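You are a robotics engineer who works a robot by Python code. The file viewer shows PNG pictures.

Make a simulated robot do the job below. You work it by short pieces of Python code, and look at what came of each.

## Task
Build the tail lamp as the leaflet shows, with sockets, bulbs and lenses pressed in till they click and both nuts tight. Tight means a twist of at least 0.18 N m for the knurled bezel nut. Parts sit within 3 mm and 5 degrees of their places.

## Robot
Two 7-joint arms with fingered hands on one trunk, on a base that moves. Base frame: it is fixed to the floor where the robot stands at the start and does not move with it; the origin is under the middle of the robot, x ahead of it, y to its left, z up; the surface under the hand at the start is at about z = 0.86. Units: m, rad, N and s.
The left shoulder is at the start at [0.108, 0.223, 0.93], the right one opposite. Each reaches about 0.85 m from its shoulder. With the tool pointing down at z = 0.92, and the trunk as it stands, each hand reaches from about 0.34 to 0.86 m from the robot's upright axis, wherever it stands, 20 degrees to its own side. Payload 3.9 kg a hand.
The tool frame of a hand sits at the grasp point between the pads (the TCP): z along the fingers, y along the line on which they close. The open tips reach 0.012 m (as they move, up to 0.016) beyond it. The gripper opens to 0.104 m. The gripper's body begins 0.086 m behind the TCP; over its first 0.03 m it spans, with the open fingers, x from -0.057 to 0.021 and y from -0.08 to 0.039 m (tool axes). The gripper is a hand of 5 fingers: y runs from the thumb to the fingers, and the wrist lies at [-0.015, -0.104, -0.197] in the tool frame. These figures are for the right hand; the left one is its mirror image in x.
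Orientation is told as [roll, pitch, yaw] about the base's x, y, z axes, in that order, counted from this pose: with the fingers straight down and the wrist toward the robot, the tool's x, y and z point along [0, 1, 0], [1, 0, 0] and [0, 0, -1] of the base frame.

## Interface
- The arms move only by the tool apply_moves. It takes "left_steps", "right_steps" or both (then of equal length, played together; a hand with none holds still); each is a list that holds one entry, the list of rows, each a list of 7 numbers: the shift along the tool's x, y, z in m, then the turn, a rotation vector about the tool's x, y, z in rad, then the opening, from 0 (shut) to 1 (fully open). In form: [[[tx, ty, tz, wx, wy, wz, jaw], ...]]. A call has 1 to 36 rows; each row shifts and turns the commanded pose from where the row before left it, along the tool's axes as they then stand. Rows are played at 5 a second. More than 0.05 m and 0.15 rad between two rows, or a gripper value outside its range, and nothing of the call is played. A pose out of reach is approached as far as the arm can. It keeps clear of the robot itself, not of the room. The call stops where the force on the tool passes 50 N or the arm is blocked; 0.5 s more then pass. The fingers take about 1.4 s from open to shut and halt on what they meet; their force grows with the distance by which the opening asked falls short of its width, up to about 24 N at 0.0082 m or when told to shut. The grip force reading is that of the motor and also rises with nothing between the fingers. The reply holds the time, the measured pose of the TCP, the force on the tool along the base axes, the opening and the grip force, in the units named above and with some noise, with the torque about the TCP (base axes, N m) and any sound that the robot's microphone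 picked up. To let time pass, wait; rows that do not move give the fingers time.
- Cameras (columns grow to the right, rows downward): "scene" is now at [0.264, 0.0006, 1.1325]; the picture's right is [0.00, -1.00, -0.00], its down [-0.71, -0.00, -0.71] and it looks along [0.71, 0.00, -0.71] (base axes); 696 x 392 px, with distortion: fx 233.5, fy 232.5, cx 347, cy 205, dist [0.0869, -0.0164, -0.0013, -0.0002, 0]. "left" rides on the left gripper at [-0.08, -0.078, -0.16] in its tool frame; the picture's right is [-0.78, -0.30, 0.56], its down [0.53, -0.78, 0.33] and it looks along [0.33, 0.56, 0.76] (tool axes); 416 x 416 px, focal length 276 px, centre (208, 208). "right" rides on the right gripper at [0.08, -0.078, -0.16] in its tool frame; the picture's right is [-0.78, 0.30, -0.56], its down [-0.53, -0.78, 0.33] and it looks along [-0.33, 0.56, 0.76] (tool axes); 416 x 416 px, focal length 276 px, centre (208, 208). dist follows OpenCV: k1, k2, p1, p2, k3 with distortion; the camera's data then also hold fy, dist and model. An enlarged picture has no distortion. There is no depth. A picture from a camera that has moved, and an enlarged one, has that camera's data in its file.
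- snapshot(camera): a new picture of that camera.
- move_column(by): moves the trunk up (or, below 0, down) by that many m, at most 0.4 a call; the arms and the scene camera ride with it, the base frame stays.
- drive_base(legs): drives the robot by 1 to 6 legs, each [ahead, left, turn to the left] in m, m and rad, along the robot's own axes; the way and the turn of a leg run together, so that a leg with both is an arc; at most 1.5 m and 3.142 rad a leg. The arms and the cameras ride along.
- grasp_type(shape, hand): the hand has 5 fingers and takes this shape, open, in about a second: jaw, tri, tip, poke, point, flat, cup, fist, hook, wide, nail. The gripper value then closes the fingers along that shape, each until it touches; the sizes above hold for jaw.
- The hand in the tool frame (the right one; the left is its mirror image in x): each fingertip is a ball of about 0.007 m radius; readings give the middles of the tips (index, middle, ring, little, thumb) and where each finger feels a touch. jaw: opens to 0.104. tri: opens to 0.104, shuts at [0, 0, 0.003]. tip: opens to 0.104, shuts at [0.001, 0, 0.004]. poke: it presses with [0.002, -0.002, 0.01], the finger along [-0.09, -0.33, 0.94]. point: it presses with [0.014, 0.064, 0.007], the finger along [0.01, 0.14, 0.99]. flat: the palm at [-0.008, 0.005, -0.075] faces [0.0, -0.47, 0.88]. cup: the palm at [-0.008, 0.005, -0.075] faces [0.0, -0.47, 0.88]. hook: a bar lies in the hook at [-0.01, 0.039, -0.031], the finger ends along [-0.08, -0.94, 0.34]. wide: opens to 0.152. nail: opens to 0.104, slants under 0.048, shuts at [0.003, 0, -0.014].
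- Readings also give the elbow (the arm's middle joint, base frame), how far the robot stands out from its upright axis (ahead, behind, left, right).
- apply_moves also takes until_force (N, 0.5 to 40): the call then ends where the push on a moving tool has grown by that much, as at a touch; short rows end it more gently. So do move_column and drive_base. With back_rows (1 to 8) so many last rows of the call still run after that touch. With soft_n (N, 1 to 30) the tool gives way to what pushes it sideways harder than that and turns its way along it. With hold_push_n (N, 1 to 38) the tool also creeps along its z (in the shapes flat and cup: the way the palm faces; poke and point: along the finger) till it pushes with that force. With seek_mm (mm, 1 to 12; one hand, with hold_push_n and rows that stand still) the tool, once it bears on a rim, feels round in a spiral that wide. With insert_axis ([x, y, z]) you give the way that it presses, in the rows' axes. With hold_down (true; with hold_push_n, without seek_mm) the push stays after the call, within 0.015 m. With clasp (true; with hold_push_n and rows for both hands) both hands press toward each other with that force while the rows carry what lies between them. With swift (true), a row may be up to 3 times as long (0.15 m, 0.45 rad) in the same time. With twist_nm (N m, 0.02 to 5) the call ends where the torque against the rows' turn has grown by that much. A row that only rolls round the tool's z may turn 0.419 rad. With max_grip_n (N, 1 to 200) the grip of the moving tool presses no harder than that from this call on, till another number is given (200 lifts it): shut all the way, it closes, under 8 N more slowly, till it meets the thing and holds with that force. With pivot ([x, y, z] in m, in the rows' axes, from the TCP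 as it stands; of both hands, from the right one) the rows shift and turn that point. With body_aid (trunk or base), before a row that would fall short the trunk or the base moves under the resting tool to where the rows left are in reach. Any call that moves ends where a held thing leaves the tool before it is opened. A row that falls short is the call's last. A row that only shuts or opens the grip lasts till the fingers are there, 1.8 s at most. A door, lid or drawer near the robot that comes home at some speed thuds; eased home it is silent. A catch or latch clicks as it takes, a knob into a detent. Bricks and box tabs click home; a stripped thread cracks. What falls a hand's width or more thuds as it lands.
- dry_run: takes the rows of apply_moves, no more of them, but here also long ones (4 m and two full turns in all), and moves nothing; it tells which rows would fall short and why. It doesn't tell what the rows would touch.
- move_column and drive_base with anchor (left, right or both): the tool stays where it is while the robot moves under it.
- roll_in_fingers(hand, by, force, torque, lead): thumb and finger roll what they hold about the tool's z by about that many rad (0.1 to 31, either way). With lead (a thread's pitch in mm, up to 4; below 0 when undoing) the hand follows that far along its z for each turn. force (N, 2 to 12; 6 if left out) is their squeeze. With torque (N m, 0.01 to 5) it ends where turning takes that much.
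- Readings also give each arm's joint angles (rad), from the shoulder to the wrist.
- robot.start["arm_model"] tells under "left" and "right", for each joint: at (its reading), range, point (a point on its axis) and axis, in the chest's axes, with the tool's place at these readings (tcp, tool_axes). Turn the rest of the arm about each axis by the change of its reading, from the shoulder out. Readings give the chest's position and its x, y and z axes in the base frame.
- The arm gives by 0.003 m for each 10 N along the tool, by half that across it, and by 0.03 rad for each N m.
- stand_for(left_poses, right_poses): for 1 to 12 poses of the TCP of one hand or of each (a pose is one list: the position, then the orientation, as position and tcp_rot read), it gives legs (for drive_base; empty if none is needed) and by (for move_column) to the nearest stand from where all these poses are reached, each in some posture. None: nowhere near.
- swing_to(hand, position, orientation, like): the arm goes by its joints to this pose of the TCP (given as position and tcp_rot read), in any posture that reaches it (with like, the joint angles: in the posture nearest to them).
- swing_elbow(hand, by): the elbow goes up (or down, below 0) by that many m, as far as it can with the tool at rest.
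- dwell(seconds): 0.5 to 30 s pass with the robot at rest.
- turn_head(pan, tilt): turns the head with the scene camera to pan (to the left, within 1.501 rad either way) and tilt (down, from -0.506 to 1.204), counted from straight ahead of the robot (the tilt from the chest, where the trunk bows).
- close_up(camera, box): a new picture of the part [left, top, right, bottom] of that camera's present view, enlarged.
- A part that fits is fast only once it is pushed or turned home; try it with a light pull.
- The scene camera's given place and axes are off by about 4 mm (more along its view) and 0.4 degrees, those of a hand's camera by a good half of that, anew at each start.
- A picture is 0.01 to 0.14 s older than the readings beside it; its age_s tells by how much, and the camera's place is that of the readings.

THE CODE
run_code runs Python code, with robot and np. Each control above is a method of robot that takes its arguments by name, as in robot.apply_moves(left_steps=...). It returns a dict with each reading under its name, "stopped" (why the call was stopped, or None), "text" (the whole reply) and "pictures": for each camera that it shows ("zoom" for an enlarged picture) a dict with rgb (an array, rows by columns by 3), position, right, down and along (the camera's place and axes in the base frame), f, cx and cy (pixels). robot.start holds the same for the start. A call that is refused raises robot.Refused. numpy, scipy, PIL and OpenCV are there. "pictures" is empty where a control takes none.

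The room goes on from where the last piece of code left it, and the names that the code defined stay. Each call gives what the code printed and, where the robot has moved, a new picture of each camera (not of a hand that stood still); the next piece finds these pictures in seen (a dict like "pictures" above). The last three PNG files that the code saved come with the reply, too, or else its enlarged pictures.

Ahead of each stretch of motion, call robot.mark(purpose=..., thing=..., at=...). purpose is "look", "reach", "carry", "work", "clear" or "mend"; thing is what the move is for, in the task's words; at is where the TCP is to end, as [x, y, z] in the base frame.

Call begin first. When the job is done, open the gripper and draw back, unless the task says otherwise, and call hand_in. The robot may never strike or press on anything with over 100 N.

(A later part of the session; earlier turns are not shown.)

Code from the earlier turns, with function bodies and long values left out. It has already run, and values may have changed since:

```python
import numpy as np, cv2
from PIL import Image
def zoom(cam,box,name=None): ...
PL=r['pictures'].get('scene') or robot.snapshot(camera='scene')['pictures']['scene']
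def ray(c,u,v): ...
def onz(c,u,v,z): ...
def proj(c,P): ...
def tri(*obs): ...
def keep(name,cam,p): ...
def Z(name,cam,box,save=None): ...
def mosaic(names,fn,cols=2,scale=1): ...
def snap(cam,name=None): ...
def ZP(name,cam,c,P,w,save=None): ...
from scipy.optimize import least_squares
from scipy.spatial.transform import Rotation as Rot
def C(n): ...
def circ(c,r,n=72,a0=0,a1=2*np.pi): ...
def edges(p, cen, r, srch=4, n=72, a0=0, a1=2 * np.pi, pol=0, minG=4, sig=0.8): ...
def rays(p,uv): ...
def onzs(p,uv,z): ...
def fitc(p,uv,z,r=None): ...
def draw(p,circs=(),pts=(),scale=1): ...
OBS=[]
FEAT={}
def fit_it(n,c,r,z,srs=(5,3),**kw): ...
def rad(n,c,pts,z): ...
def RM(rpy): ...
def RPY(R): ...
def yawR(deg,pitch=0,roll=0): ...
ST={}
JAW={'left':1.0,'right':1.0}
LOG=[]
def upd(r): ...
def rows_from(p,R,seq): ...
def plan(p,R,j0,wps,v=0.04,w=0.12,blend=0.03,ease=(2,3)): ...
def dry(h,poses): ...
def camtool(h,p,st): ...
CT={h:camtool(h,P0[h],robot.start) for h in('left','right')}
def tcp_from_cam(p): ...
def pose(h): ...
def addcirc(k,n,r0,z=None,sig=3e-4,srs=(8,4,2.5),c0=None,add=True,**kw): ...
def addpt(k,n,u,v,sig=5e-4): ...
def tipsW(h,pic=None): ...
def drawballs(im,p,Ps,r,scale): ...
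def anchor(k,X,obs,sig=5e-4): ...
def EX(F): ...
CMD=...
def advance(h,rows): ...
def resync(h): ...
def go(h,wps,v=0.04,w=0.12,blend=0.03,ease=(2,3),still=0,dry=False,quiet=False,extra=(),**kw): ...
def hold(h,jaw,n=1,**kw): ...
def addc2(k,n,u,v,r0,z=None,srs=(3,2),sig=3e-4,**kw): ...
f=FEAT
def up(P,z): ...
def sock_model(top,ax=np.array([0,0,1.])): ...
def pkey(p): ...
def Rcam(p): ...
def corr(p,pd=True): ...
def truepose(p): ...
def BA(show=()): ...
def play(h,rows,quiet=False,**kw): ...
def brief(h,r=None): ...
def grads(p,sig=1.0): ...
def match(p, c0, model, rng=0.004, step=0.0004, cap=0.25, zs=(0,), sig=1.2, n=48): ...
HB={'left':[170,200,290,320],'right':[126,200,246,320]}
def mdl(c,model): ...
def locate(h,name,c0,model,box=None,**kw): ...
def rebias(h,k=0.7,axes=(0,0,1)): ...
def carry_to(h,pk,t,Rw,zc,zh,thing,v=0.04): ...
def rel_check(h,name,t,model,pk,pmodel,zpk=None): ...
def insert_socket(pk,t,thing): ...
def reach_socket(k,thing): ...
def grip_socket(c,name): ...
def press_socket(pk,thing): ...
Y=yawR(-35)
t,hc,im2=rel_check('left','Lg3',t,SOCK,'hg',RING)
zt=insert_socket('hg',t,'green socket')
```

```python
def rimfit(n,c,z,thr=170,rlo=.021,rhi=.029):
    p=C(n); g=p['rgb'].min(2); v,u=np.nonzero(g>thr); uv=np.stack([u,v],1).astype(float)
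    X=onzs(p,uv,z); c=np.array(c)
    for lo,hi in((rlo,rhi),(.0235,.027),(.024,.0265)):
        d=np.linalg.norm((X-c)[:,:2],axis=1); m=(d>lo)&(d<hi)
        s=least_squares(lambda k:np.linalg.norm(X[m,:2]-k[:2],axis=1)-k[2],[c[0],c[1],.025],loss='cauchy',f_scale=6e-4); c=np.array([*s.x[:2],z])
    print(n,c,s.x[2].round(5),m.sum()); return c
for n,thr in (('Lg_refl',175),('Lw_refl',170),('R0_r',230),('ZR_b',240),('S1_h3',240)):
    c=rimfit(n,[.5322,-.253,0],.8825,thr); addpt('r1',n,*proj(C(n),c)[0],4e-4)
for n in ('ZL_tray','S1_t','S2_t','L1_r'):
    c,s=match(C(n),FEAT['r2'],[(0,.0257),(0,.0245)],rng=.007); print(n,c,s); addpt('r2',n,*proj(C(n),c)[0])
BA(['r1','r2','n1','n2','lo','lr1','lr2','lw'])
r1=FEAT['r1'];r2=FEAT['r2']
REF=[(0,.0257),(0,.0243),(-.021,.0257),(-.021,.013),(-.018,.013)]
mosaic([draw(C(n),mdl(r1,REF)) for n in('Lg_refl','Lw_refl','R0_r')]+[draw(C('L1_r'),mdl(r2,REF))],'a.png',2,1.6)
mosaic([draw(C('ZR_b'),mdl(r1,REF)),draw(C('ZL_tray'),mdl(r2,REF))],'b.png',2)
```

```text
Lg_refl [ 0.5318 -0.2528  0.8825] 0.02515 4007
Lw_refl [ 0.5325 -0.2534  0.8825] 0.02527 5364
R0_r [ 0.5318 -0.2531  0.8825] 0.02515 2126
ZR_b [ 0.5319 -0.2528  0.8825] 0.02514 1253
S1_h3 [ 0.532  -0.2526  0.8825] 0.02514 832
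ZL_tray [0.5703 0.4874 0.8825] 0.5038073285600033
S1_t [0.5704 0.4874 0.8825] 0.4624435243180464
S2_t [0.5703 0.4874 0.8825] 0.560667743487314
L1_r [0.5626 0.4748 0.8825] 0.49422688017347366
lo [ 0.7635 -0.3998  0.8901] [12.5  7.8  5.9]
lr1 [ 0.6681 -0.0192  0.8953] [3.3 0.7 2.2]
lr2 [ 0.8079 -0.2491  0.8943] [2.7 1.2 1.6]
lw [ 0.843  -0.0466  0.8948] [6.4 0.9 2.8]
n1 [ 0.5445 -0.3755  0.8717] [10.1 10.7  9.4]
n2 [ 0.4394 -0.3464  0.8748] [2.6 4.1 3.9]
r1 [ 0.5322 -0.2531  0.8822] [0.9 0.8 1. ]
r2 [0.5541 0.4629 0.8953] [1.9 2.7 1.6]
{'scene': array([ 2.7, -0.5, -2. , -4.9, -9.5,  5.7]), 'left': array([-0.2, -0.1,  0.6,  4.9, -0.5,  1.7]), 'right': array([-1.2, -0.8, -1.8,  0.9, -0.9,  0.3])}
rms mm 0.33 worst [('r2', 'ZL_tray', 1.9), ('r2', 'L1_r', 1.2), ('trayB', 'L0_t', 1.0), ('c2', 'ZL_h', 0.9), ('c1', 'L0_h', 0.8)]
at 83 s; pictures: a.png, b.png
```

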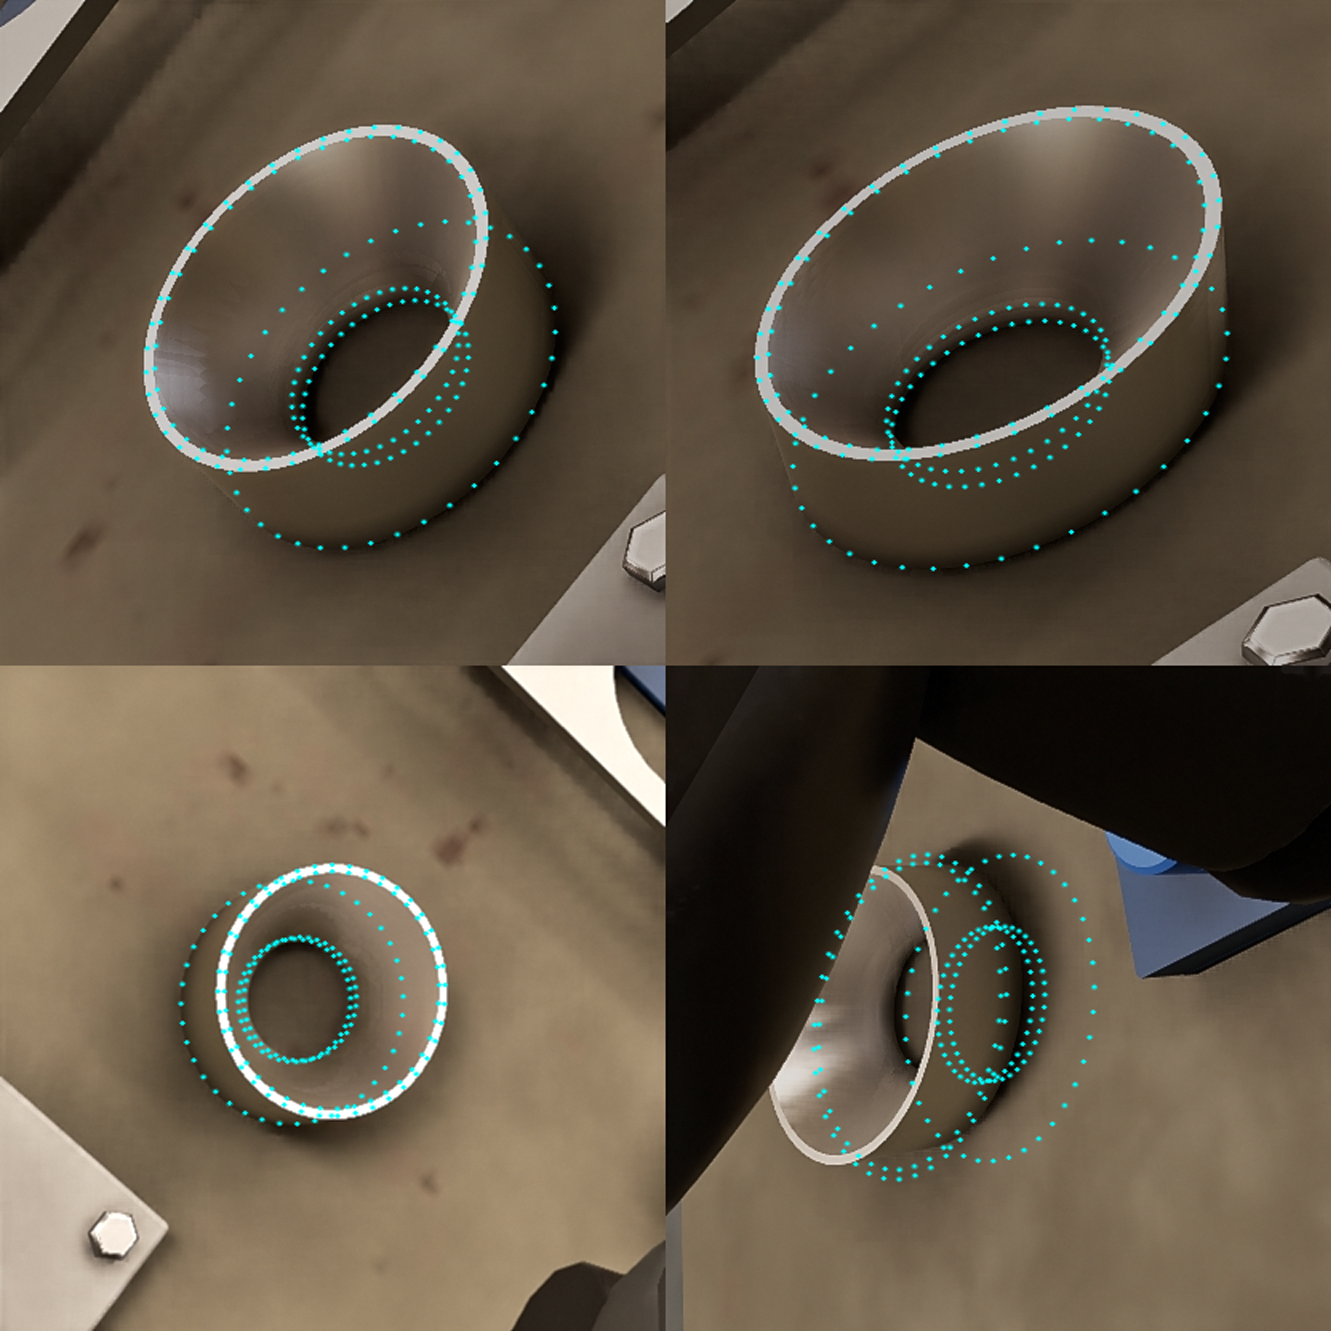

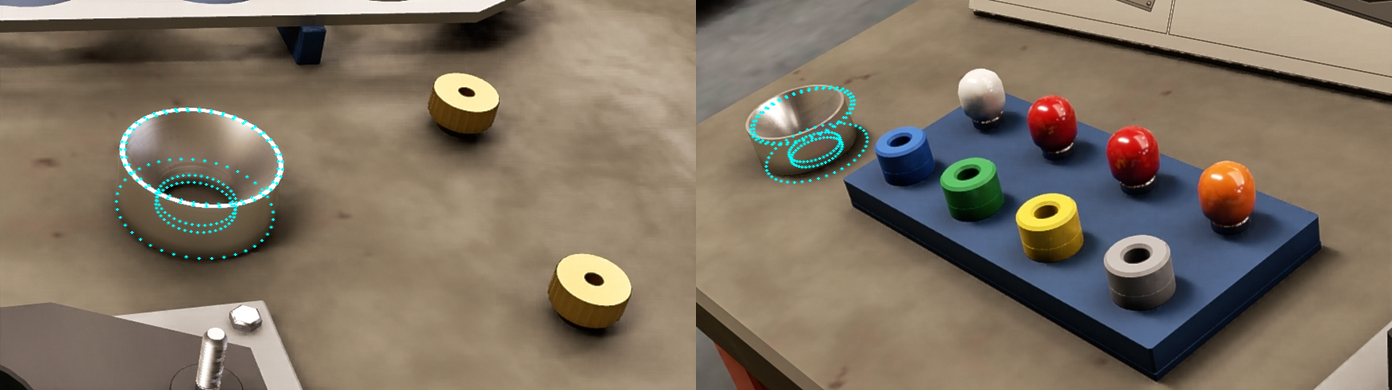

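```python
OBS[:]=[o for o in OBS if o[0]!='r2']; FEAT['r2']=np.array([0.572,0.49,0.8822])
REF=[(0,.02575),(0,.0245)]
for n in ('ZL_tray','S1_t','S2_t','L1_r'):
    c,s=match(C(n),[0.572,0.49,0.8822],REF,rng=.007); print(n,c,s); addpt('r2',n,*proj(C(n),c)[0])
BA(['r1','r2'])
bR=onz(C('L0'),339,173,.86); bR2=onz(C('S0'),311,158,.86); bL=onz(C('PL'),340,141,.86)
print(bR,bR2,bL)
print('topL',tri((C('L0'),60,161),(C('PL'),354.5,8.5)))
print('foot',onz(C('R0'),91,78,.862),onz(C('PR'),69,114,.862))
# right edge of the leaflet: plane through bottom edge and top-left corner
tL=tri((C('L0'),60,161),(C('PL'),354.5,8.5))[0]
nrm=np.cross(bL-bR,tL-bL);nrm/=np.linalg.norm(nrm)
for n,u,v in [('L0',249,0),('S0',316,0),('R0',92,0),('PL',583,0)]:
    o,d=ray(C(n),u,v); print(n,o+d*((bR-o)@nrm)/(d@nrm))
print('back wall',onz(C('S0'),400,101,.86),onz(C('S0'),690,119,.86),onz(C('R0'),86,15,.86))
```

```text
ZL_tray [0.5708 0.4908 0.8822] 0.7719913371254519
S1_t [0.5721 0.4919 0.8822] 0.740744063285755
S2_t [0.5705 0.4907 0.8822] 0.7719971843665859
L1_r [0.5712 0.4913 0.8822] 0.6867814281535788
r1 [ 0.5322 -0.2532  0.8822] [0.9 0.8 1. ]
r2 [0.5709 0.4906 0.8824] [1.9 2.7 1.7]
{'scene': array([ 2.7, -0.4, -2. , -4.6, -9.3,  5.7]), 'left': array([-0.2,  0. ,  0.8,  5.4, -0.2,  1.6]), 'right': array([-1.2, -0.8, -1.7,  0.9, -0.8,  0.3])}
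rms mm 0.28 worst [('trayB', 'L0_t', 0.9), ('c2', 'ZL_h', 0.9), ('c1', 'L0_h', 0.8), ('c5', 'ZR_h2', 0.7), ('c1', 'ZL_h', 0.7)]
[0.666  0.0749 0.86  ] [0.6712 0.0781 0.86  ] [0.7292 0.5015 0.86  ]
topL (array([0.8517, 0.4645, 1.1283]), [1.9, 1.9])
foot [0.853  0.0499 0.862 ] [0.8551 0.0502 0.862 ]
L0 [0.794  0.0611 1.1327]
S0 [0.7704 0.0512 1.0863]
R0 [0.765  0.0515 1.0749]
PL [0.7638 0.059  1.07  ]
back wall [ 0.9502 -0.1445  0.86  ] [ 0.7906 -0.7344  0.86  ] [1.0022 0.1482 0.86  ]
at 83 s; pictures: none, as the robot has not moved
```

```python
tR=np.array([0.794,0.0611,1.1327]); bR=np.array([0.668,0.076,.86])
def campose(h,p,R):
    t,Rt=CT[h]; Rc=R@Rt; return dict(position=np.array(p)+R@t,right=Rc[:,0],down=Rc[:,1],along=Rc[:,2],f=275.5,cx=208,cy=208)
def hidden_by_leaf(o,X):
    d=X-o; s=((bR-o)@nrm)/(d@nrm); q=o+s*d
    A=np.stack([bL-bR,tR-bR],1); ab=np.linalg.lstsq(A,q-bR,rcond=None)[0]
    return 0<s<1 and 0<ab[0]<1 and 0<ab[1]<1
pts=np.array([[.90,.15,.875],[.97,.15,.875],[.92,.3,.875],[1.0,.3,.875],[.95,.45,.875],[1.04,.45,.875]])
for p,yw,pt in [([.53,-.25,1.0],30,0),([.53,-.25,1.0],60,0),([.53,-.25,1.05],45,0),([.56,-.25,1.05],45,-20),([.58,-.25,1.08],40,-25),([.62,-.25,1.08],40,-25),([.55,-.25,1.08],70,0)]:
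    c=campose('right',p,yawR(yw,pt)); uv=proj(c,pts).round()
    print(p,yw,pt,[(int(a),int(b),'H' if hidden_by_leaf(c['position'],X) else '') for (a,b),X in zip(uv,pts)])
```

```text
[0.53, -0.25, 1.0] 30 0 [(184, -11, ''), (208, -7, ''), (151, -77, 'H'), (180, -67, ''), (123, -138, 'H'), (157, -121, 'H')]
[0.53, -0.25, 1.0] 60 0 [(287, 88, ''), (306, 97, ''), (279, 41, 'H'), (299, 54, ''), (274, 4, 'H'), (295, 20, 'H')]
[0.53, -0.25, 1.05] 45 0 [(227, 56, ''), (248, 61, ''), (211, 5, 'H'), (235, 14, ''), (200, -40, 'H'), (225, -27, 'H')]
[0.56, -0.25, 1.05] 45 -20 [(167, 123, ''), (186, 128, ''), (148, 85, 'H'), (169, 93, ''), (135, 53, 'H'), (158, 64, 'H')]
[0.58, -0.25, 1.08] 40 -25 [(127, 137, ''), (148, 140, ''), (105, 97, 'H'), (128, 104, ''), (89, 65, 'H'), (114, 75, 'H')]
[0.62, -0.25, 1.08] 40 -25 [(114, 134, ''), (136, 138, ''), (91, 93, ''), (117, 101, ''), (76, 60, 'H'), (104, 71, 'H')]
[0.55, -0.25, 1.08] 70 0 [(279, 136, ''), (298, 146, ''), (279, 95, 'H'), (299, 107, ''), (282, 62, 'H'), (301, 77, 'H')]
at 83 s; pictures: none, as the robot has not moved
```

```python
for p,yw,pt in [([.68,-.24,1.06],45,-20),([.72,-.22,1.06],45,-20),([.70,-.24,1.08],45,-25)]:
    c=campose('right',p,yawR(yw,pt)); uv=proj(c,pts).round()
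    print(p,yw,pt,[(int(a),int(b),'H' if hidden_by_leaf(c['position'],X) else '') for (a,b),X in zip(uv,pts)])
def rows_for(h,wps,still=0,**k):
    p,R=CMD[h]; rows=rows_from(p,R,plan(p,R,JAW[h],wps,**k)); return rows+[[0,0,0,0,0,0,rows[-1][6]]]*still
def both(lr,rr,dry=False,**kw):
    n=max(len(lr),len(rr)); lr=lr+[[0,0,0,0,0,0,lr[-1][6]]]*(n-len(lr)); rr=rr+[[0,0,0,0,0,0,rr[-1][6]]]*(n-len(rr))
    if dry: print(n,robot.dry_run(left_steps=[lr],right_steps=[rr])['text']); return
    r=upd(robot.apply_moves(left_steps=[lr],right_steps=[rr],**kw))
    for h,x in(('left',lr),('right',rr)):
        JAW[h]=x[-1][6]; advance(h,x)
        if r['stopped']: resync(h)
        brief(h,r); a,b=pose(h); print('   now',a,'err mm',((a-CMD[h][0])*1000).round(1),'rot err',Rot.from_matrix(b@CMD[h][1].T).as_rotvec().round(3))
    return r
r1=FEAT['r1'];r2=FEAT['r2'];YL=yawR(-5)
lr=rows_for('left',[(up(CMD['left'][0],0.955),Y,0.1),(up(r2,0.955),YL,0.63),(up(r2,0.90),YL,0.63)],v=0.045,blend=[0.03,0.045],ease=(2,4),still=1)
rr=rows_for('right',[([.71,-.23,1.06],yawR(45,-20),0.7)],v=0.03,w=0.09)
both(lr,rr,dry=True)
```

```text
[0.68, -0.24, 1.06] 45 -20 [(126, 120, ''), (151, 125, ''), (108, 76, ''), (136, 86, ''), (97, 41, 'H'), (126, 55, '')]
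[0.72, -0.22, 1.06] 45 -20 [(112, 123, ''), (141, 129, ''), (95, 76, ''), (125, 86, ''), (84, 40, 'H'), (116, 54, '')]
[0.7, -0.24, 1.08] 45 -25 [(102, 141, ''), (129, 146, ''), (85, 98, ''), (114, 108, ''), (74, 66, 'H'), (104, 78, '')]
20 right hand would fall short: row 9, 10, 11, 12, 13 (row 9: joint 7 at its end (1 is at the shoulder); short by 0.024 m and 0.07 rad; another posture of the arm reaches the last pose; with body_aid the robot looks for a place from which the rows are in reach)
left fingertips at the last pose, as now bent (base frame): [[0.573, 0.487, 0.894], [0.569, 0.5, 0.957], [0.568, 0.516, 0.964], [0.567, 0.528, 0.969], [0.563, 0.491, 0.895]]
right fingertips at the last pose, as now bent (base frame): [[0.746, -0.186, 1.075], [0.759, -0.197, 1.075], [0.77, -0.21, 1.079], [0.774, -0.226, 1.096], [0.672, -0.268, 1.036]]
at 83 s; pictures: scene
```

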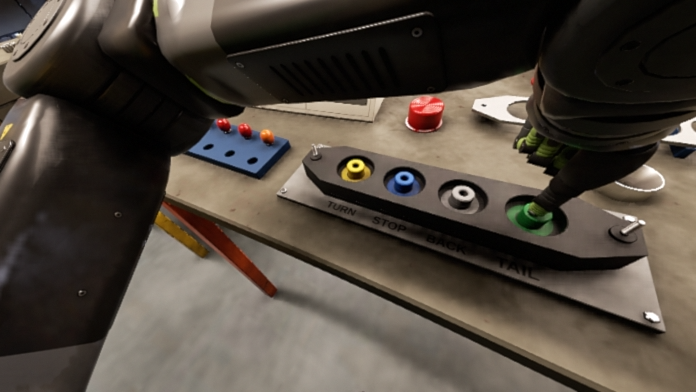

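```python
for p,yw,pt,ro in [([.70,-.23,1.06],20,-15,20),([.70,-.23,1.06],10,-15,30),([.70,-.23,1.06],28,-20,10),([.70,-.23,1.06],15,-20,25)]:
    c=campose('right',p,yawR(yw,pt,ro)); uv=proj(c,pts).round()
    print(p,yw,pt,ro,[(int(a),int(b),'H' if hidden_by_leaf(c['position'],X) else '') for (a,b),X in zip(uv,pts)])
    rr=rows_for('right',[(p,yawR(yw,pt,ro),0.7)],v=0.03,w=0.09)
    print('   ',robot.dry_run(right_steps=[rr])['text'].split('\n')[0])
```

```text
[0.7, -0.23, 1.06] 20 -15 20 [(74, 131, ''), (103, 123, ''), (33, 92, ''), (67, 87, ''), (3, 58, 'H'), (41, 56, '')]
    every row is in reach
[0.7, -0.23, 1.06] 10 -15 30 [(60, 163, ''), (87, 149, ''), (13, 133, ''), (45, 121, ''), (-22, 107, 'H'), (14, 97, '')]
    every row is in reach
[0.7, -0.23, 1.06] 28 -20 10 [(76, 123, ''), (106, 121, ''), (42, 78, ''), (76, 80, ''), (17, 40, 'H'), (55, 46, '')]
    right hand would fall short: row 10, 11, 12 (row 10: joint 7 at its end (1 is at the shoulder); short by 0.007 m and 0.017 rad; another posture of the arm reaches the last pose; with body_aid the robot looks for a place from which the rows are in reach)
[0.7, -0.23, 1.06] 15 -20 25 [(62, 161, ''), (90, 151, ''), (19, 127, ''), (52, 120, ''), (-13, 99, 'H'), (24, 94, '')]
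    every row is in reach
at 83 s; pictures: scene
```

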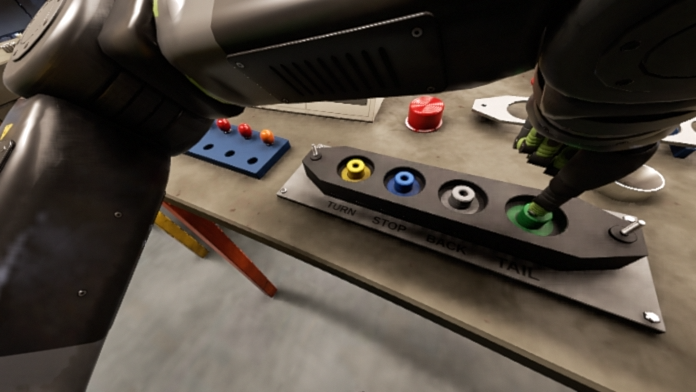

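```python
rr=rows_for('right',[([.70,-.23,1.05],yawR(22,-14,20),0.7)],v=0.03,w=0.09)
robot.mark(purpose='reach',thing='left reflector (right hand looks behind the leaflet for the two missing reflectors)',at=[float(x) for x in up(r2,0.90)])
r=both(lr,rr)
Z('R1_back','right',[0,10,170,180],'a.png')
```

```text
left t 86.8 pos [0.5298, 0.3142, 0.9548] rot [0.004, -0.002, -0.237] F [0.7, 0.6, -0.2] T [-0.03, 0.0, -0.01] w 0.0476 gf 0.1 tips [[0.0001, 0.032, 0.0043], [0.0002, -0.033, 0.0025]]
   | right hand out of reach, approached as far as the arm can: row 12 (row 12: joint 7 at its end (1 is at the shoulder); short by 0.006 m and 0.017 rad)
   now [0.5311 0.3138 0.9548] err mm [ -39.8 -176.7   54.8] rot err [ 0.005 -0.001 -0.152]
right t 86.8 pos [0.6931, -0.2293, 1.0523] rot [0.342, -0.238, 0.368] F [-0.2, 0.0, 0.5] T [0.02, 0.0, -0.03] w 0.0718 gf 0.1 tips [[0.0062, 0.043, 0.0045], [0.0003, -0.0442, 0.0036]]
   | right hand out of reach, approached as far as the arm can: row 12 (row 12: joint 7 at its end (1 is at the shoulder); short by 0.006 m and 0.017 rad)
   now [ 0.6921 -0.2305  1.0548] err mm [-7.9 -0.5  4.8] rot err [-0.009  0.008 -0.017]
at 87 s; pictures: scene, right, left, a.png
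```

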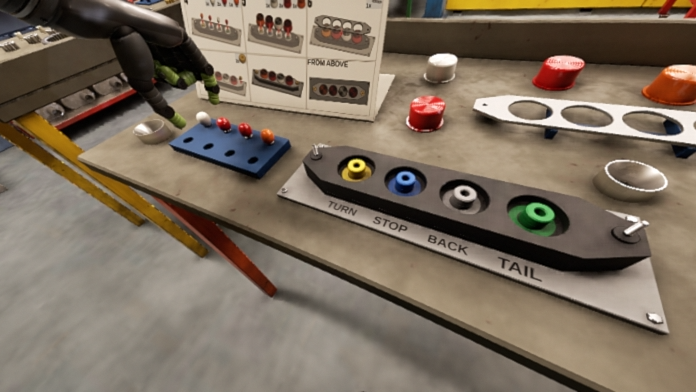

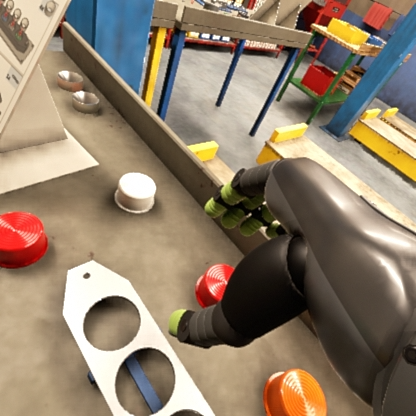

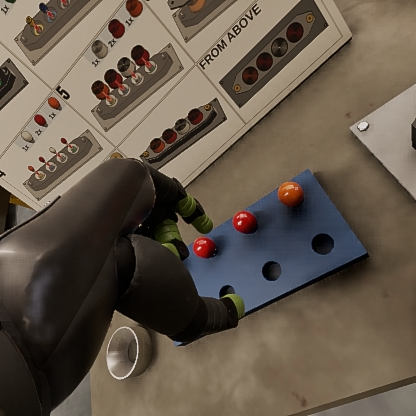

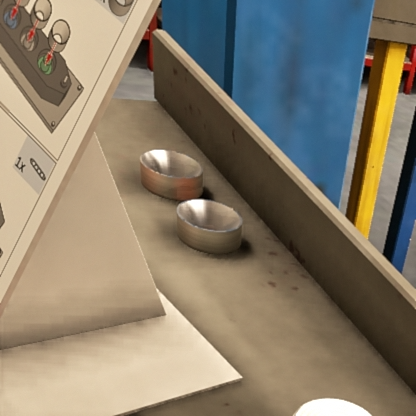

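```python
def unadvance(h,rows):
    p,R=CMD[h]
    for x in rows[::-1]:
        R=R@Rot.from_rotvec(x[3:6]).as_matrix().T; p=p-R@np.array(x[:3])
    CMD[h]=(p,R)
unadvance('left',lr[12:]); JAW['left']=lr[11][6]; print(CMD['left'][0],RPY(CMD['left'][1]),len(rr))
print(r['stopped'], ST['right_joint angles'])
R1=snap('right','R1')
Z('R1_rr','right',[45,55,115,125]);Z('R1_foot','right',[10,50,130,170]);Z('R1_lw','right',[100,155,170,225]);Z('R1_bz','right',[55,255,185,385]);Z('R1_lr','right',[0,205,70,275]);Z('R1_lo','right',[255,346,325,416])
ra=onz(C('R1_back'),209,214,.8822); rb=onz(C('R1_back'),171,163,.8822); print(ra,rb)
ra,s=match(C('R1_rr'),ra,REF,rng=.012,step=.0008); rb,s2=match(C('R1_rr'),rb,REF,rng=.012,step=.0008); print(ra,s,rb,s2)
print('foot corner',onz(C('R1_back'),242,378,.863),'gusset foot',onz(C('R1_back'),165,315,.863),'wall foot',onz(C('R1_back'),155,100,.86),onz(C('R1_back'),300,275,.86),onz(C('R1_back'),416,400,.86))
mosaic([draw(C('R1_rr'),mdl(ra,REF)+mdl(rb,REF)),'R1_foot','R1_lw','R1_bz','R1_lr','R1_lo'],'a.png',3)
```

```text
[0.5346 0.3147 0.955 ] [ 0.      0.     -0.2359] 12
None [2.142, 0.651, -0.901, 1.038, -1.566, 1.445, -2.997]
[0.9555 0.2161 0.8822] [0.9811 0.2996 0.8822]
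[0.9549 0.2143 0.8822] 0.7366188114924065 [0.9811 0.2984 0.8822] 0.7264542779800675
foot corner [0.8528 0.0512 0.863 ] gusset foot [0.8532 0.1359 0.863 ] wall foot [1.0808 0.4595 0.86  ] [0.9894 0.1372 0.86  ] [ 0.9508 -0.0365  0.86  ]
at 87 s; pictures: a.png
```

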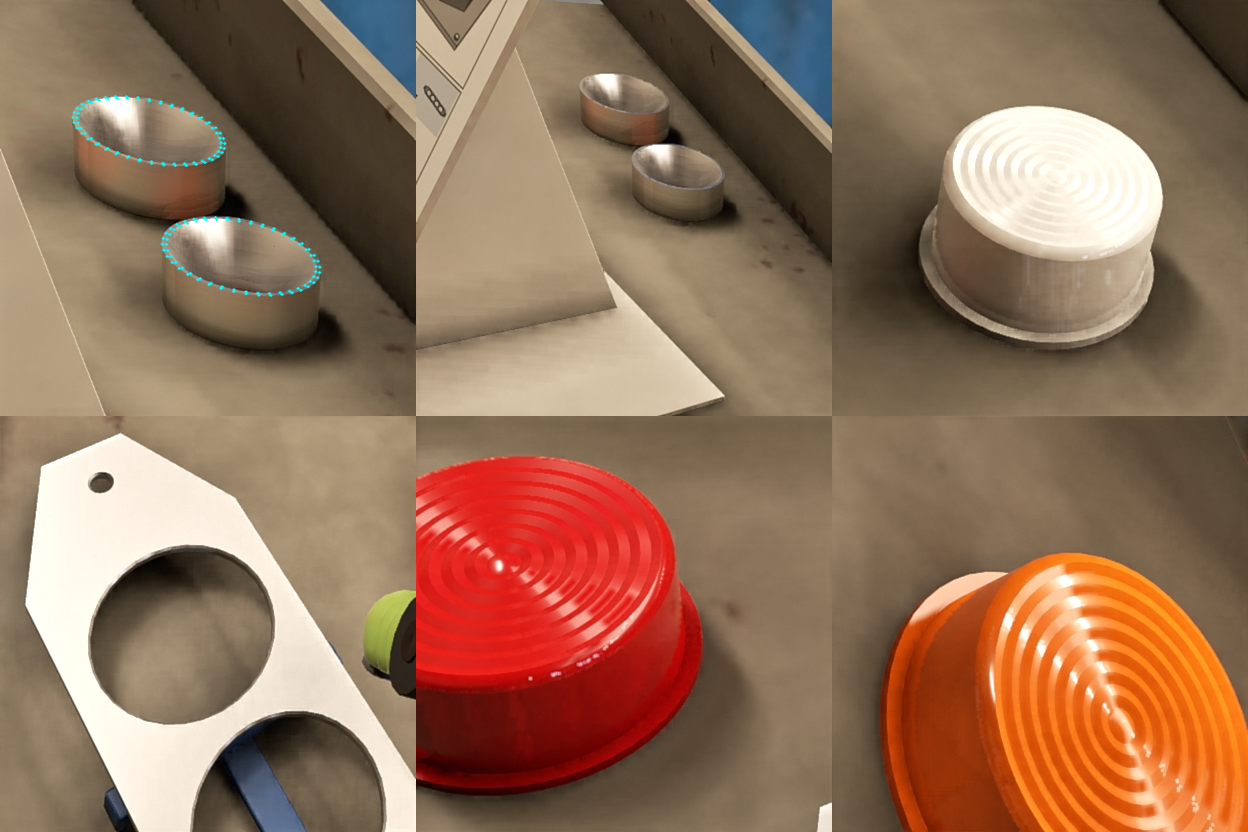

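```python
addpt('lw','R1_lw',1057-832,176);addpt('bzL','R1_bz',101,482-416);addpt('lr1','R1_lr',502-416,568-416);addpt('lo','R1_lo',1120-832,727-416)
BA(['lw','lr1','lo','bzL'])
Image.fromarray(cv2.resize(PL['rgb'][:340,100:460],None,fx=3,fy=3,interpolation=cv2.INTER_CUBIC)).save('a.png')
Sx=snap('scene','S10'); Z('S10_l','scene',[0,0,330,300],'b.png')
Z('R1_far','right',[20,0,260,160],'c.png')
print(robot.stand_for(right_poses=[[*ra,0,0,1.2]])['text'])
print(robot.stand_for(left_poses=[[*ra,0,0,0.]])['text'])
print(robot.stand_for(left_poses=[[*ra,0,0,1.3]])['text'])
print(robot.stand_for(left_poses=[[*ra,0,0,-1.8]])['text'])
```

```text
bzL [ 0.6932 -0.1158  0.8812] [1.2 0.7 1. ]
lo [ 0.7521 -0.3932  0.8955] [2.  1.5 1.4]
lr1 [ 0.6695 -0.0195  0.8943] [1.3 0.7 1.1]
lw [ 0.8447 -0.0469  0.8943] [1.9 0.9 1.2]
{'scene': array([ 2.7, -0.3, -2. , -4.4, -9. ,  5.9]), 'left': array([-0.1,  0.1,  0.7,  5.8, -0.3,  1.4]), 'right': array([-1.1, -0.6, -0.4,  0.2, -1.9,  0.2])}
rms mm 0.29 worst [('trayB', 'L0_t', 0.9), ('c2', 'ZL_h', 0.9), ('c1', 'L0_h', 0.8), ('c5', 'ZR_h2', 0.7), ('lr2', 'ZR_c', 0.7)]
legs: [[0.225, 0.15, 0.0], [0.0, 0.0, 1.047]]
by: 0.2
legs: [[0.225, 0.0, 0.0], [0.0, 0.0, -0.262]]
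by: 0.1
legs: [[0.225, 0.075, 0.0], [0.0, 0.0, -1.047]]
by: 0.2
legs: [[0.375, 0.225, 0.0], [0.0, 0.0, -0.524]]
by: 0.3
at 87 s; pictures: scene, a.png, b.png, c.png
```

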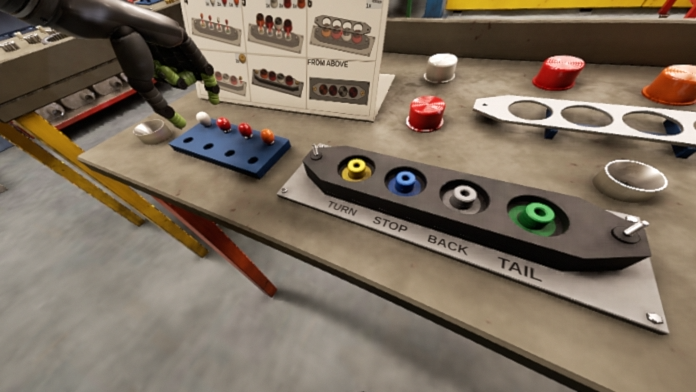

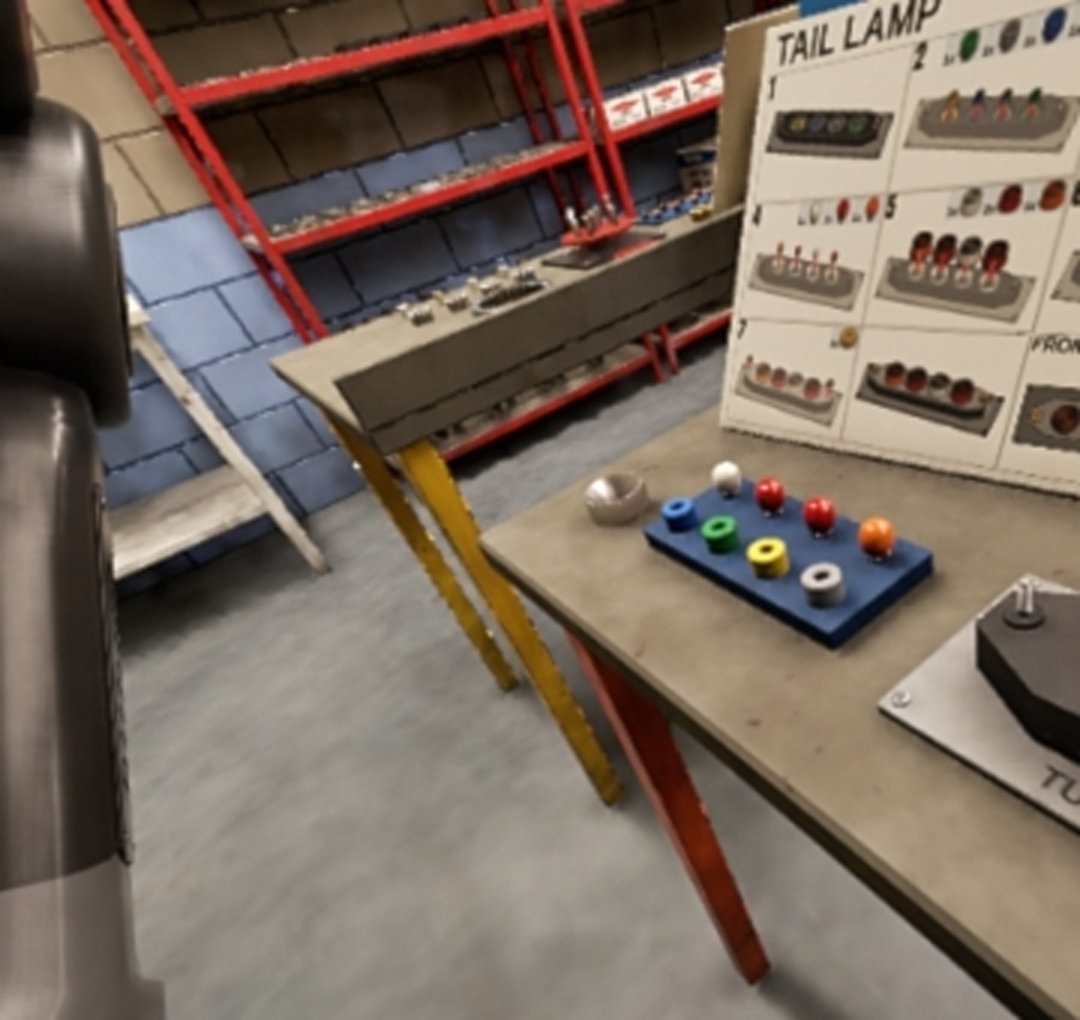

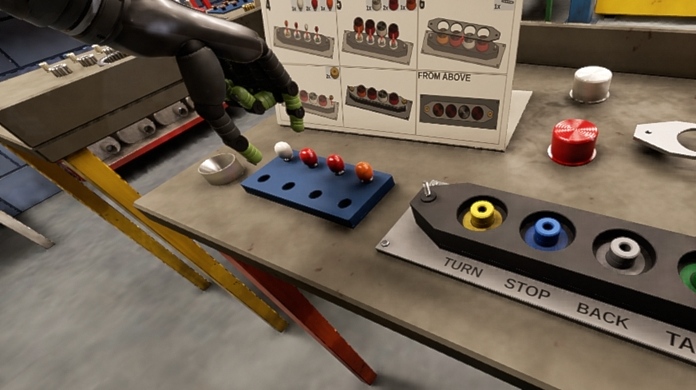

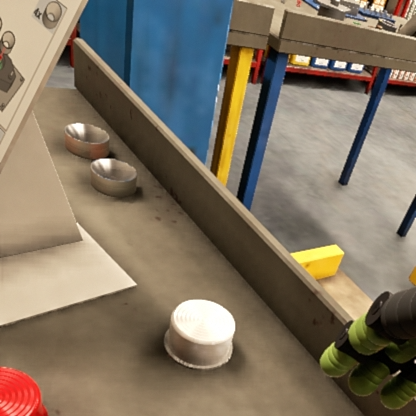

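```python
c=C('PL')
for n,(u,v,z) in dict(yl1=(100+612/3,800/3,0),yl2=(100+510/3,687/3,0),red=(100+757/3,980/3,0),ladder=(100+322/3,570/3,0),c1=(100+272/3,362/3,.86),c2=(100+370/3,430/3,.86),shelf=(100+665/3,378/3,0),c3=(100+738/3,260/3,.86)).items(): print(n,onz(c,u,v,z))
c=C('PR')
for n,(u,v,z) in dict(red=(388,369,0),teal=(418,376,0)).items(): print(n,onz(c,u,v,z))
print('red leg',onz(C('S0'),215,357,0))
c=C('R1_far')
for n,(u,v,z) in dict(wallend=(76,89,.86),wall2=(130,147,.86),wall3=(230,262,.86),wall4=(320,368,.86)).items(): print(n,onz(c,u,v,z))
w0=onz(c,76,89,.86)
for z in(.92,.94,.96): print(z,onz(c,74,42,z))
print(onz(C('Lg3'),0,0,0)[:1], onz(C('L4_wh'),0,285,.86),onz(C('L4_wh'),275,0,.86),onz(C('Lg_red'),0,215,.86),onz(C('Lg_red'),295,0,.86))
print(robot.start['text'])
```

```text
yl1 [0.6586 1.0001 0.    ]
yl2 [0.7907 1.5068 0.    ]
red [0.5214 0.5329 0.    ]
ladder [0.899  2.7073 0.    ]
c1 [0.7582 1.5368 0.86  ]
c2 [0.6188 0.9791 0.86  ]
shelf [2.5369 2.4507 0.    ]
c3 [1.2237 0.8344 0.86  ]
red [ 0.2369 -0.555   0.    ]
teal [ 0.1497 -0.6509  0.    ]
red leg [0.518  0.5474 0.    ]
wallend [1.077  0.4525 0.86  ]
wall2 [1.0385 0.2852 0.86  ]
wall3 [0.971  0.0297 0.86  ]
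wall4 [ 0.9226 -0.1445  0.86  ]
0.92 [1.085  0.4652 0.92  ]
0.94 [1.0496 0.4154 0.94  ]
0.96 [1.0141 0.3655 0.96  ]
[1.5484] [0.9671 0.0022 0.86  ] [ 0.9388 -0.1125  0.86  ] [ 1.0015 -0.2417  0.86  ] [ 0.8699 -0.3347  0.86  ]
time: 0.0
left_position: [0.4939, 0.2059, 1.1758]
left_tcp_rot: [0.001, 0.002, -0.001]
left_ft_force: [-0.4, -0.1, 0.3]
left_torque: [0.0, 0.01, 0.03]
left_grip_width: 0.1035
left_finger_force: 0.1
left_shape: jaw
left_fingertips: [[-0.0059, 0.0581, 0.0034], [0.0115, 0.0583, 0.0038], [0.0289, 0.0605, -0.0002], [0.0431, 0.0572, -0.0191], [0.0001, -0.0595, 0.0023]]
left_joint angles: [2.754, 0.597, -1.255, 1.309, 1.616, -2.012, 0.745]
left_elbow: [0.2941, 0.3918, 1.1385]
right_position: [0.4718, -0.1749, 1.1878]
right_tcp_rot: [0.0, 0.002, 0.0]
right_ft_force: [0.2, -0.7, 0.3]
right_torque: [-0.02, -0.02, -0.01]
right_grip_width: 0.1035
right_finger_force: 0.0
right_shape: jaw
right_fingertips: [[0.0058, 0.0584, 0.0025], [-0.0111, 0.0586, 0.004], [-0.0277, 0.0593, -0.0001], [-0.0431, 0.057, -0.0194], [-0.0005, -0.059, 0.0023]]
right_joint angles: [2.822, 0.543, -1.297, 1.311, -1.452, 2.012, -2.318]
right_elbow: [0.2867, -0.3734, 1.1599]
trunk travel left (down, up): [-0.075, 0.316]
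robot x, y, heading: [0.0009, -0.0012, -0.003]
stands out: [0.569, 0.452, 0.468, 0.452]
chest position: [0.0727, -0.0008, 0.9425]
chest axes: [[0.9375, 0.0, -0.3479], [0.0, 1.0, -0.0001], [0.3479, 0.0001, 0.9375]]
head pan, tilt: [0.005, 0.431]
at 87 s; pictures: none, as the robot has not moved
```

```python
AM=robot.start['arm_model']
def FK(h,q,cp,cR):
    m=AM[h]; R=np.eye(3); t=np.zeros(3); pts=[]
    for a0,p,ax,qi in zip(m['at'],m['point'],m['axis'],q):
        p=np.array(p);ax=np.array(ax)/np.linalg.norm(ax)
        pts.append(R@p+t)
        Ri=Rot.from_rotvec(ax*(qi-a0)).as_matrix()
        t=R@(p-Ri@p)+t; R=R@Ri
    tcp=R@np.array(m['tcp'])+t; Rt=R@np.array(m['tool_axes']).T
    return np.array([cp+cR@x for x in pts]),cp+cR@tcp,cR@Rt
def chest(st=None):
    st=st or ST; return np.array(st['chest position']),np.array(st['chest axes']).T
for h in('left','right'):
    J,t,R=FK(h,ST[h+'_joint angles'],*chest()); print(h,t,ST[h+'_position'],RPY(R),ST[h+'_tcp_rot'],J[3],ST[h+'_elbow']); print(J)
    print('in tool',(J[4:]-t)@R)
# how the stand changes with the trunk's height: ask for poses of various heights
for z in (0.9,1.2,1.5):
    for x in (0.9,1.0):
        print(x,z,robot.stand_for(right_poses=[[x,-0.22,z,0,-0.5,0]])['text'].replace('\n',' '))
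print([l['chest position']+[round(float(np.arcsin(l['chest axes'][2][0])),4)] for l in LOG if 'chest position' in l][::4])
```

```text
left [0.5281 0.3139 0.9559] [0.5298, 0.3142, 0.9548] [ 0.0033 -0.005  -0.2379] [0.004, -0.002, -0.237] [0.2494 0.5166 0.9719] [0.2459, 0.5192, 0.9744]
[[0.1091 0.1536 0.9285]
 [0.1091 0.2231 0.9285]
 [0.147  0.3133 0.9377]
 [0.2494 0.5166 0.9719]
 [0.3146 0.4748 1.0333]
 [0.4291 0.3526 1.1526]
 [0.4614 0.3449 1.1089]]
in tool [[ 0.1063 -0.2451 -0.0783]
 [ 0.0149 -0.1044 -0.1972]
 [ 0.0149 -0.0713 -0.1533]]
right [ 0.691  -0.23    1.0543] [0.6931, -0.2293, 1.0523] [ 0.3411 -0.2366  0.367 ] [0.342, -0.238, 0.368] [ 0.3701 -0.409   0.9989] [0.3682, -0.4084, 1.0006]
[[ 0.1091 -0.1535  0.9286]
 [ 0.1091 -0.223   0.9286]
 [ 0.1854 -0.2826  0.9454]
 [ 0.3701 -0.409   0.9989]
 [ 0.4458 -0.4036  1.0622]
 [ 0.5854 -0.3564  1.2056]
 [ 0.6193 -0.3278  1.1732]]
in tool [[-0.0444 -0.2812 -0.0963]
 [-0.015  -0.1045 -0.1973]
 [-0.0151 -0.0713 -0.1534]]
0.9 0.9 legs: [[0.15, 0.075, 0.0]] by: 0.0
1.0 0.9 legs: [[0.15, 0.0, 0.0], [0.0, 0.0, 0.524]] by: 0.1
0.9 1.2 legs: [[0.225, 0.0, 0.0]] by: 0.2
1.0 1.2 legs: [[0.3, 0.0, 0.0]] by: 0.3
0.9 1.5 legs: [[0.3, 0.0, 0.0], [0.0, 0.0, 0.262]] by: 0.3
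1.0 1.5 legs: [[0.225, 0.0, 0.0], [0.0, 0.0, 1.047]] by: 0.3
[[0.0727, -0.0008, 0.9425, 0.3553], [0.0705, 0.0012, 0.9456, 0.3513], [0.0712, -0.0005, 0.9453, 0.3503], [0.0712, -0.0005, 0.9453, 0.3503], [0.0697, -0.001, 0.949, 0.3444], [0.0702, -0.0015, 0.9483, 0.3454], [0.0693, -0.0002, 0.9518, 0.3419], [0.0709, 0.0008, 0.9432, 0.3542], [0.0722, -0.0012, 0.9429, 0.3548]]
at 87 s; pictures: scene
```

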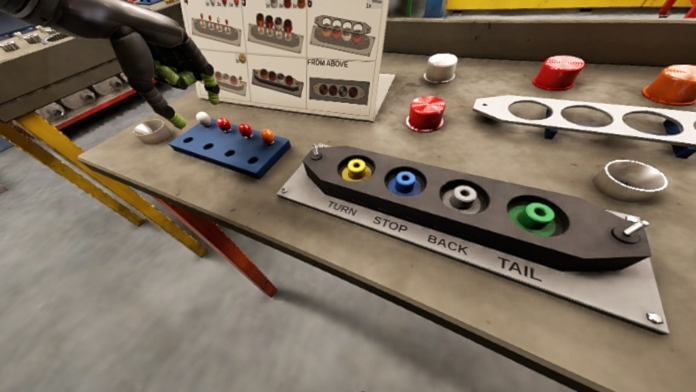

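```python
r1=FEAT['r1'];r2=FEAT['r2']
robot.mark(purpose='reach',thing='near reflectors',at=[float(x) for x in up(r1,0.882)])
r=upd(robot.grasp_type(shape='tip',hand='right')); JAW['right']=1.0; resync('right')
YR=yawR(-10)
lr=rows_for('left',[(up(r2,0.955),YL,0.63),(up(r2,0.902),YL,0.63)],v=0.025,blend=0.045,ease=(2,4),still=1)
rr=rows_for('right',[(up(r1,0.97),YR,0.66),(up(r1,0.905),YR,0.63)],v=0.035,w=0.1,blend=0.045,ease=(2,4),still=1)
r=both(lr,rr)
HB2={'left':[155,190,295,330],'right':[121,190,261,330]}
c2,t2,im=locate('left','Lr2a',r2,REF,box=HB2['left'],rng=.006)
c1,t1,im2=locate('right','Rr1a',r1,REF,box=HB2['right'],rng=.006)
mosaic([im,im2],'a.png',2,1.5)
```

```text
left t 91.3 pos [0.569, 0.4906, 0.8985] rot [0.0, -0.001, -0.089] F [-0.6, 0.8, -0.3] T [0.02, 0.0, 0.01] w 0.0663 gf 0.2 tips [[0.0, 0.04, 0.004], [0.001, -0.0398, 0.0035]]
   now [0.5696 0.4906 0.8997] err mm [-1.3  0.3 -2.3] rot err [ 0.003 -0.002 -0.002]
right t 91.3 pos [0.5334, -0.2538, 0.9022] rot [-0.005, 0.002, -0.174] F [0.1, 1.0, 0.1] T [0.0, 0.0, 0.02] w 0.0687 gf 0.0 tips [[-0.0001, 0.0394, 0.0045], [-0.0001, -0.0416, 0.0028]]
   now [ 0.5319 -0.2524  0.9048] err mm [ 0.1  0.6 -0.2] rot err [-0.004  0.005 -0.   ]
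Lr2a found [0.5725 0.4928 0.8824] score 0.76 vs guess [1.5 2.5 0. ] in tool [ 2.4  2.6 17.3]
Rr1a found [ 0.5319 -0.2537  0.8826] score 0.86 vs guess [ 0.1 -0.7  0. ] in tool [-1.2  0.3 22.2]
at 91 s; pictures: scene, right, left, a.png
```

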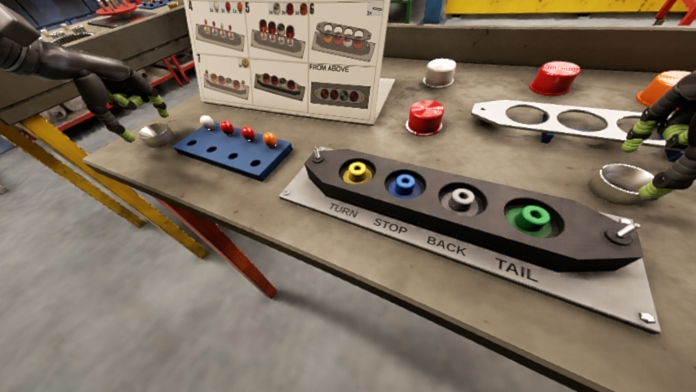

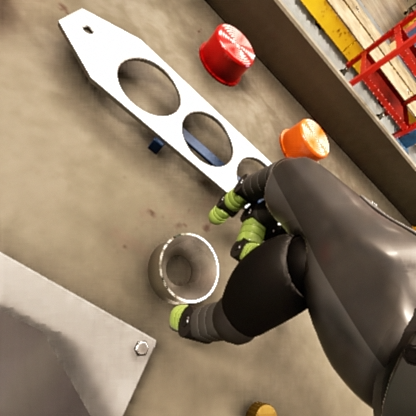

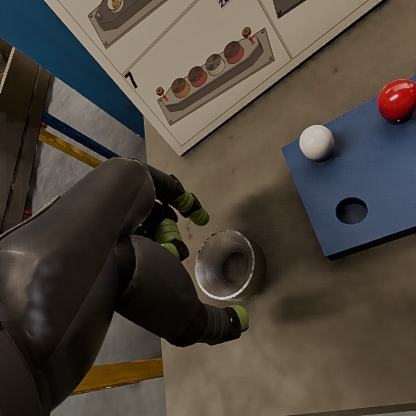

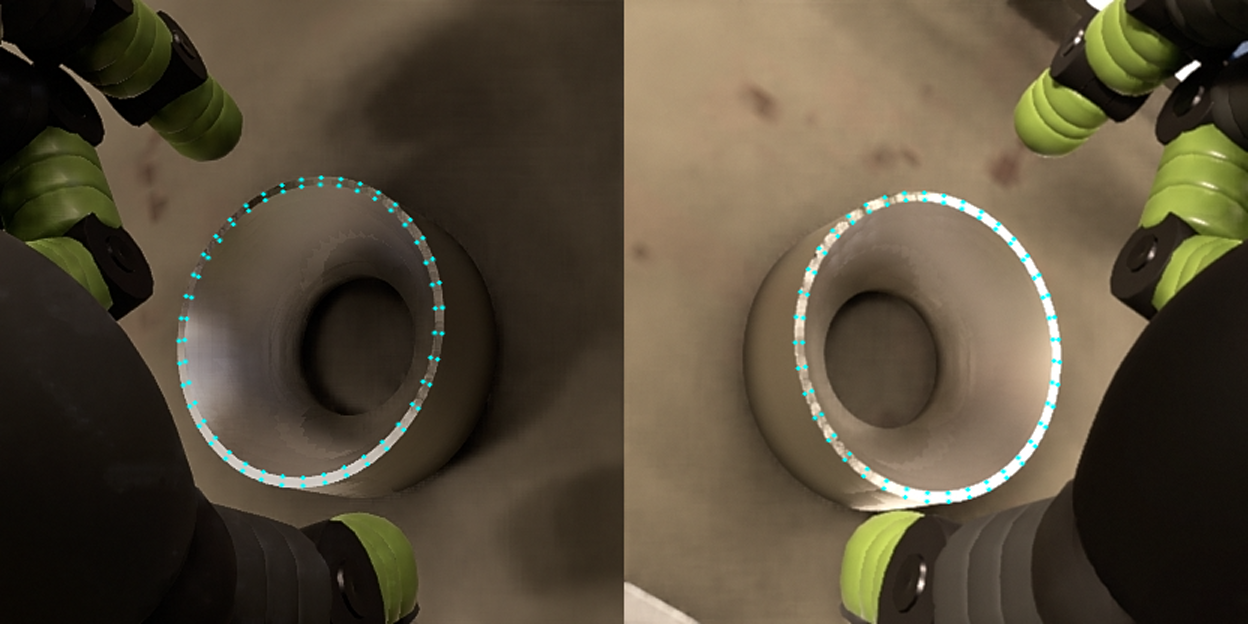

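```python
Z('R2_bz','right',[50,0,190,140]);Z('R2_bz2','right',[150,90,270,210]);Z('R2_lr','right',[185,15,265,95]);Z('R2_lo','right',[265,100,345,180]);Z('R2_b3','right',[105,315,175,385])
addpt('r1','Rr1a',*proj(C('Rr1a'),c1)[0],3e-4)
rebias('left',0.6,(1,0,1)); rebias('right',0.6,(0,0,1))
lr=rows_for('left',[(up(c2-[0.0005,0.0007,0],0.8815),YL,0.58)],v=0.012,ease=(1,2))+[[0,0,0,0,0,0,0.58]]
rr=rows_for('right',[(up(c1,0.8815),YR,0.58)],v=0.012,ease=(1,2))+[[0,0,0,0,0,0,0.58]]
n=max(len(lr),len(rr)); lr+=[lr[-1]]*(n-len(lr)); rr+=[rr[-1]]*(n-len(rr))
r=both(lr+[[0,0,0,0,0,0,0]],rr+[[0,0,0,0,0,0,0]],max_grip_n=5)
c2,t2,im=locate('left','Lr2b',c2,REF,box=HB2['left'],rng=.004)
c1,t1,im2=locate('right','Rr1b',c1,REF,box=HB2['right'],rng=.004)
mosaic([im,im2],'a.png',2,1.5)
mosaic(['R2_bz','R2_bz2','R2_lr','R2_lo','R2_b3'],'b.png',3)
```

```text
rebias [-1.   0.  -1.7]
rebias [ 0.  -0.  -0.9]
left t 94.0 pos [0.5707, 0.4928, 0.8807] rot [0.0, -0.001, -0.089] F [-0.5, 0.0, -0.2] T [0.01, -0.01, -0.01] w 0.0466 gf 5.0 tips [[-0.0002, 0.0292, 0.004], [-0.0003, -0.0319, 0.0025]]
   | left_mean force: [0.14, 0.02, 0.04]
   | left_touch: [[-0.0003, 0.0247, 0.0042], -, -, -, [-0.0019, -0.0259, 0.0029]]
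   now [0.5725 0.4919 0.8811] err mm [ 0.5 -0.2 -0.4] rot err [ 0.004  0.    -0.003]
right t 94.0 pos [0.5334, -0.2519, 0.8792] rot [-0.006, 0.002, -0.174] F [-0.1, 0.5, -0.3] T [0.02, 0.0, 0.02] w 0.0454 gf 5.2 tips [[-0.0009, 0.029, 0.004], [0.0007, -0.0318, 0.0029]]
   | right_mean force: [0.24, 0.21, -0.17]
   | right_touch: [[0.0002, 0.0244, 0.005], -, -, -, [0.0007, -0.0272, 0.0033]]
   now [ 0.5334 -0.2514  0.8813] err mm [ 1.5  2.3 -0.2] rot err [-0.003  0.004 -0.001]
Lr2b found [0.5717 0.4921 0.8824] score 0.69 vs guess [-0.8 -0.7  0. ] in tool [ 0.1 -0.8 -1.4]
Rr1b found [ 0.5335 -0.2534  0.8826] score 0.56 vs guess [1.6 0.3 0. ] in tool [-1.9  0.5 -1.2]
at 94 s; pictures: scene, right, left, a.png, b.png
```

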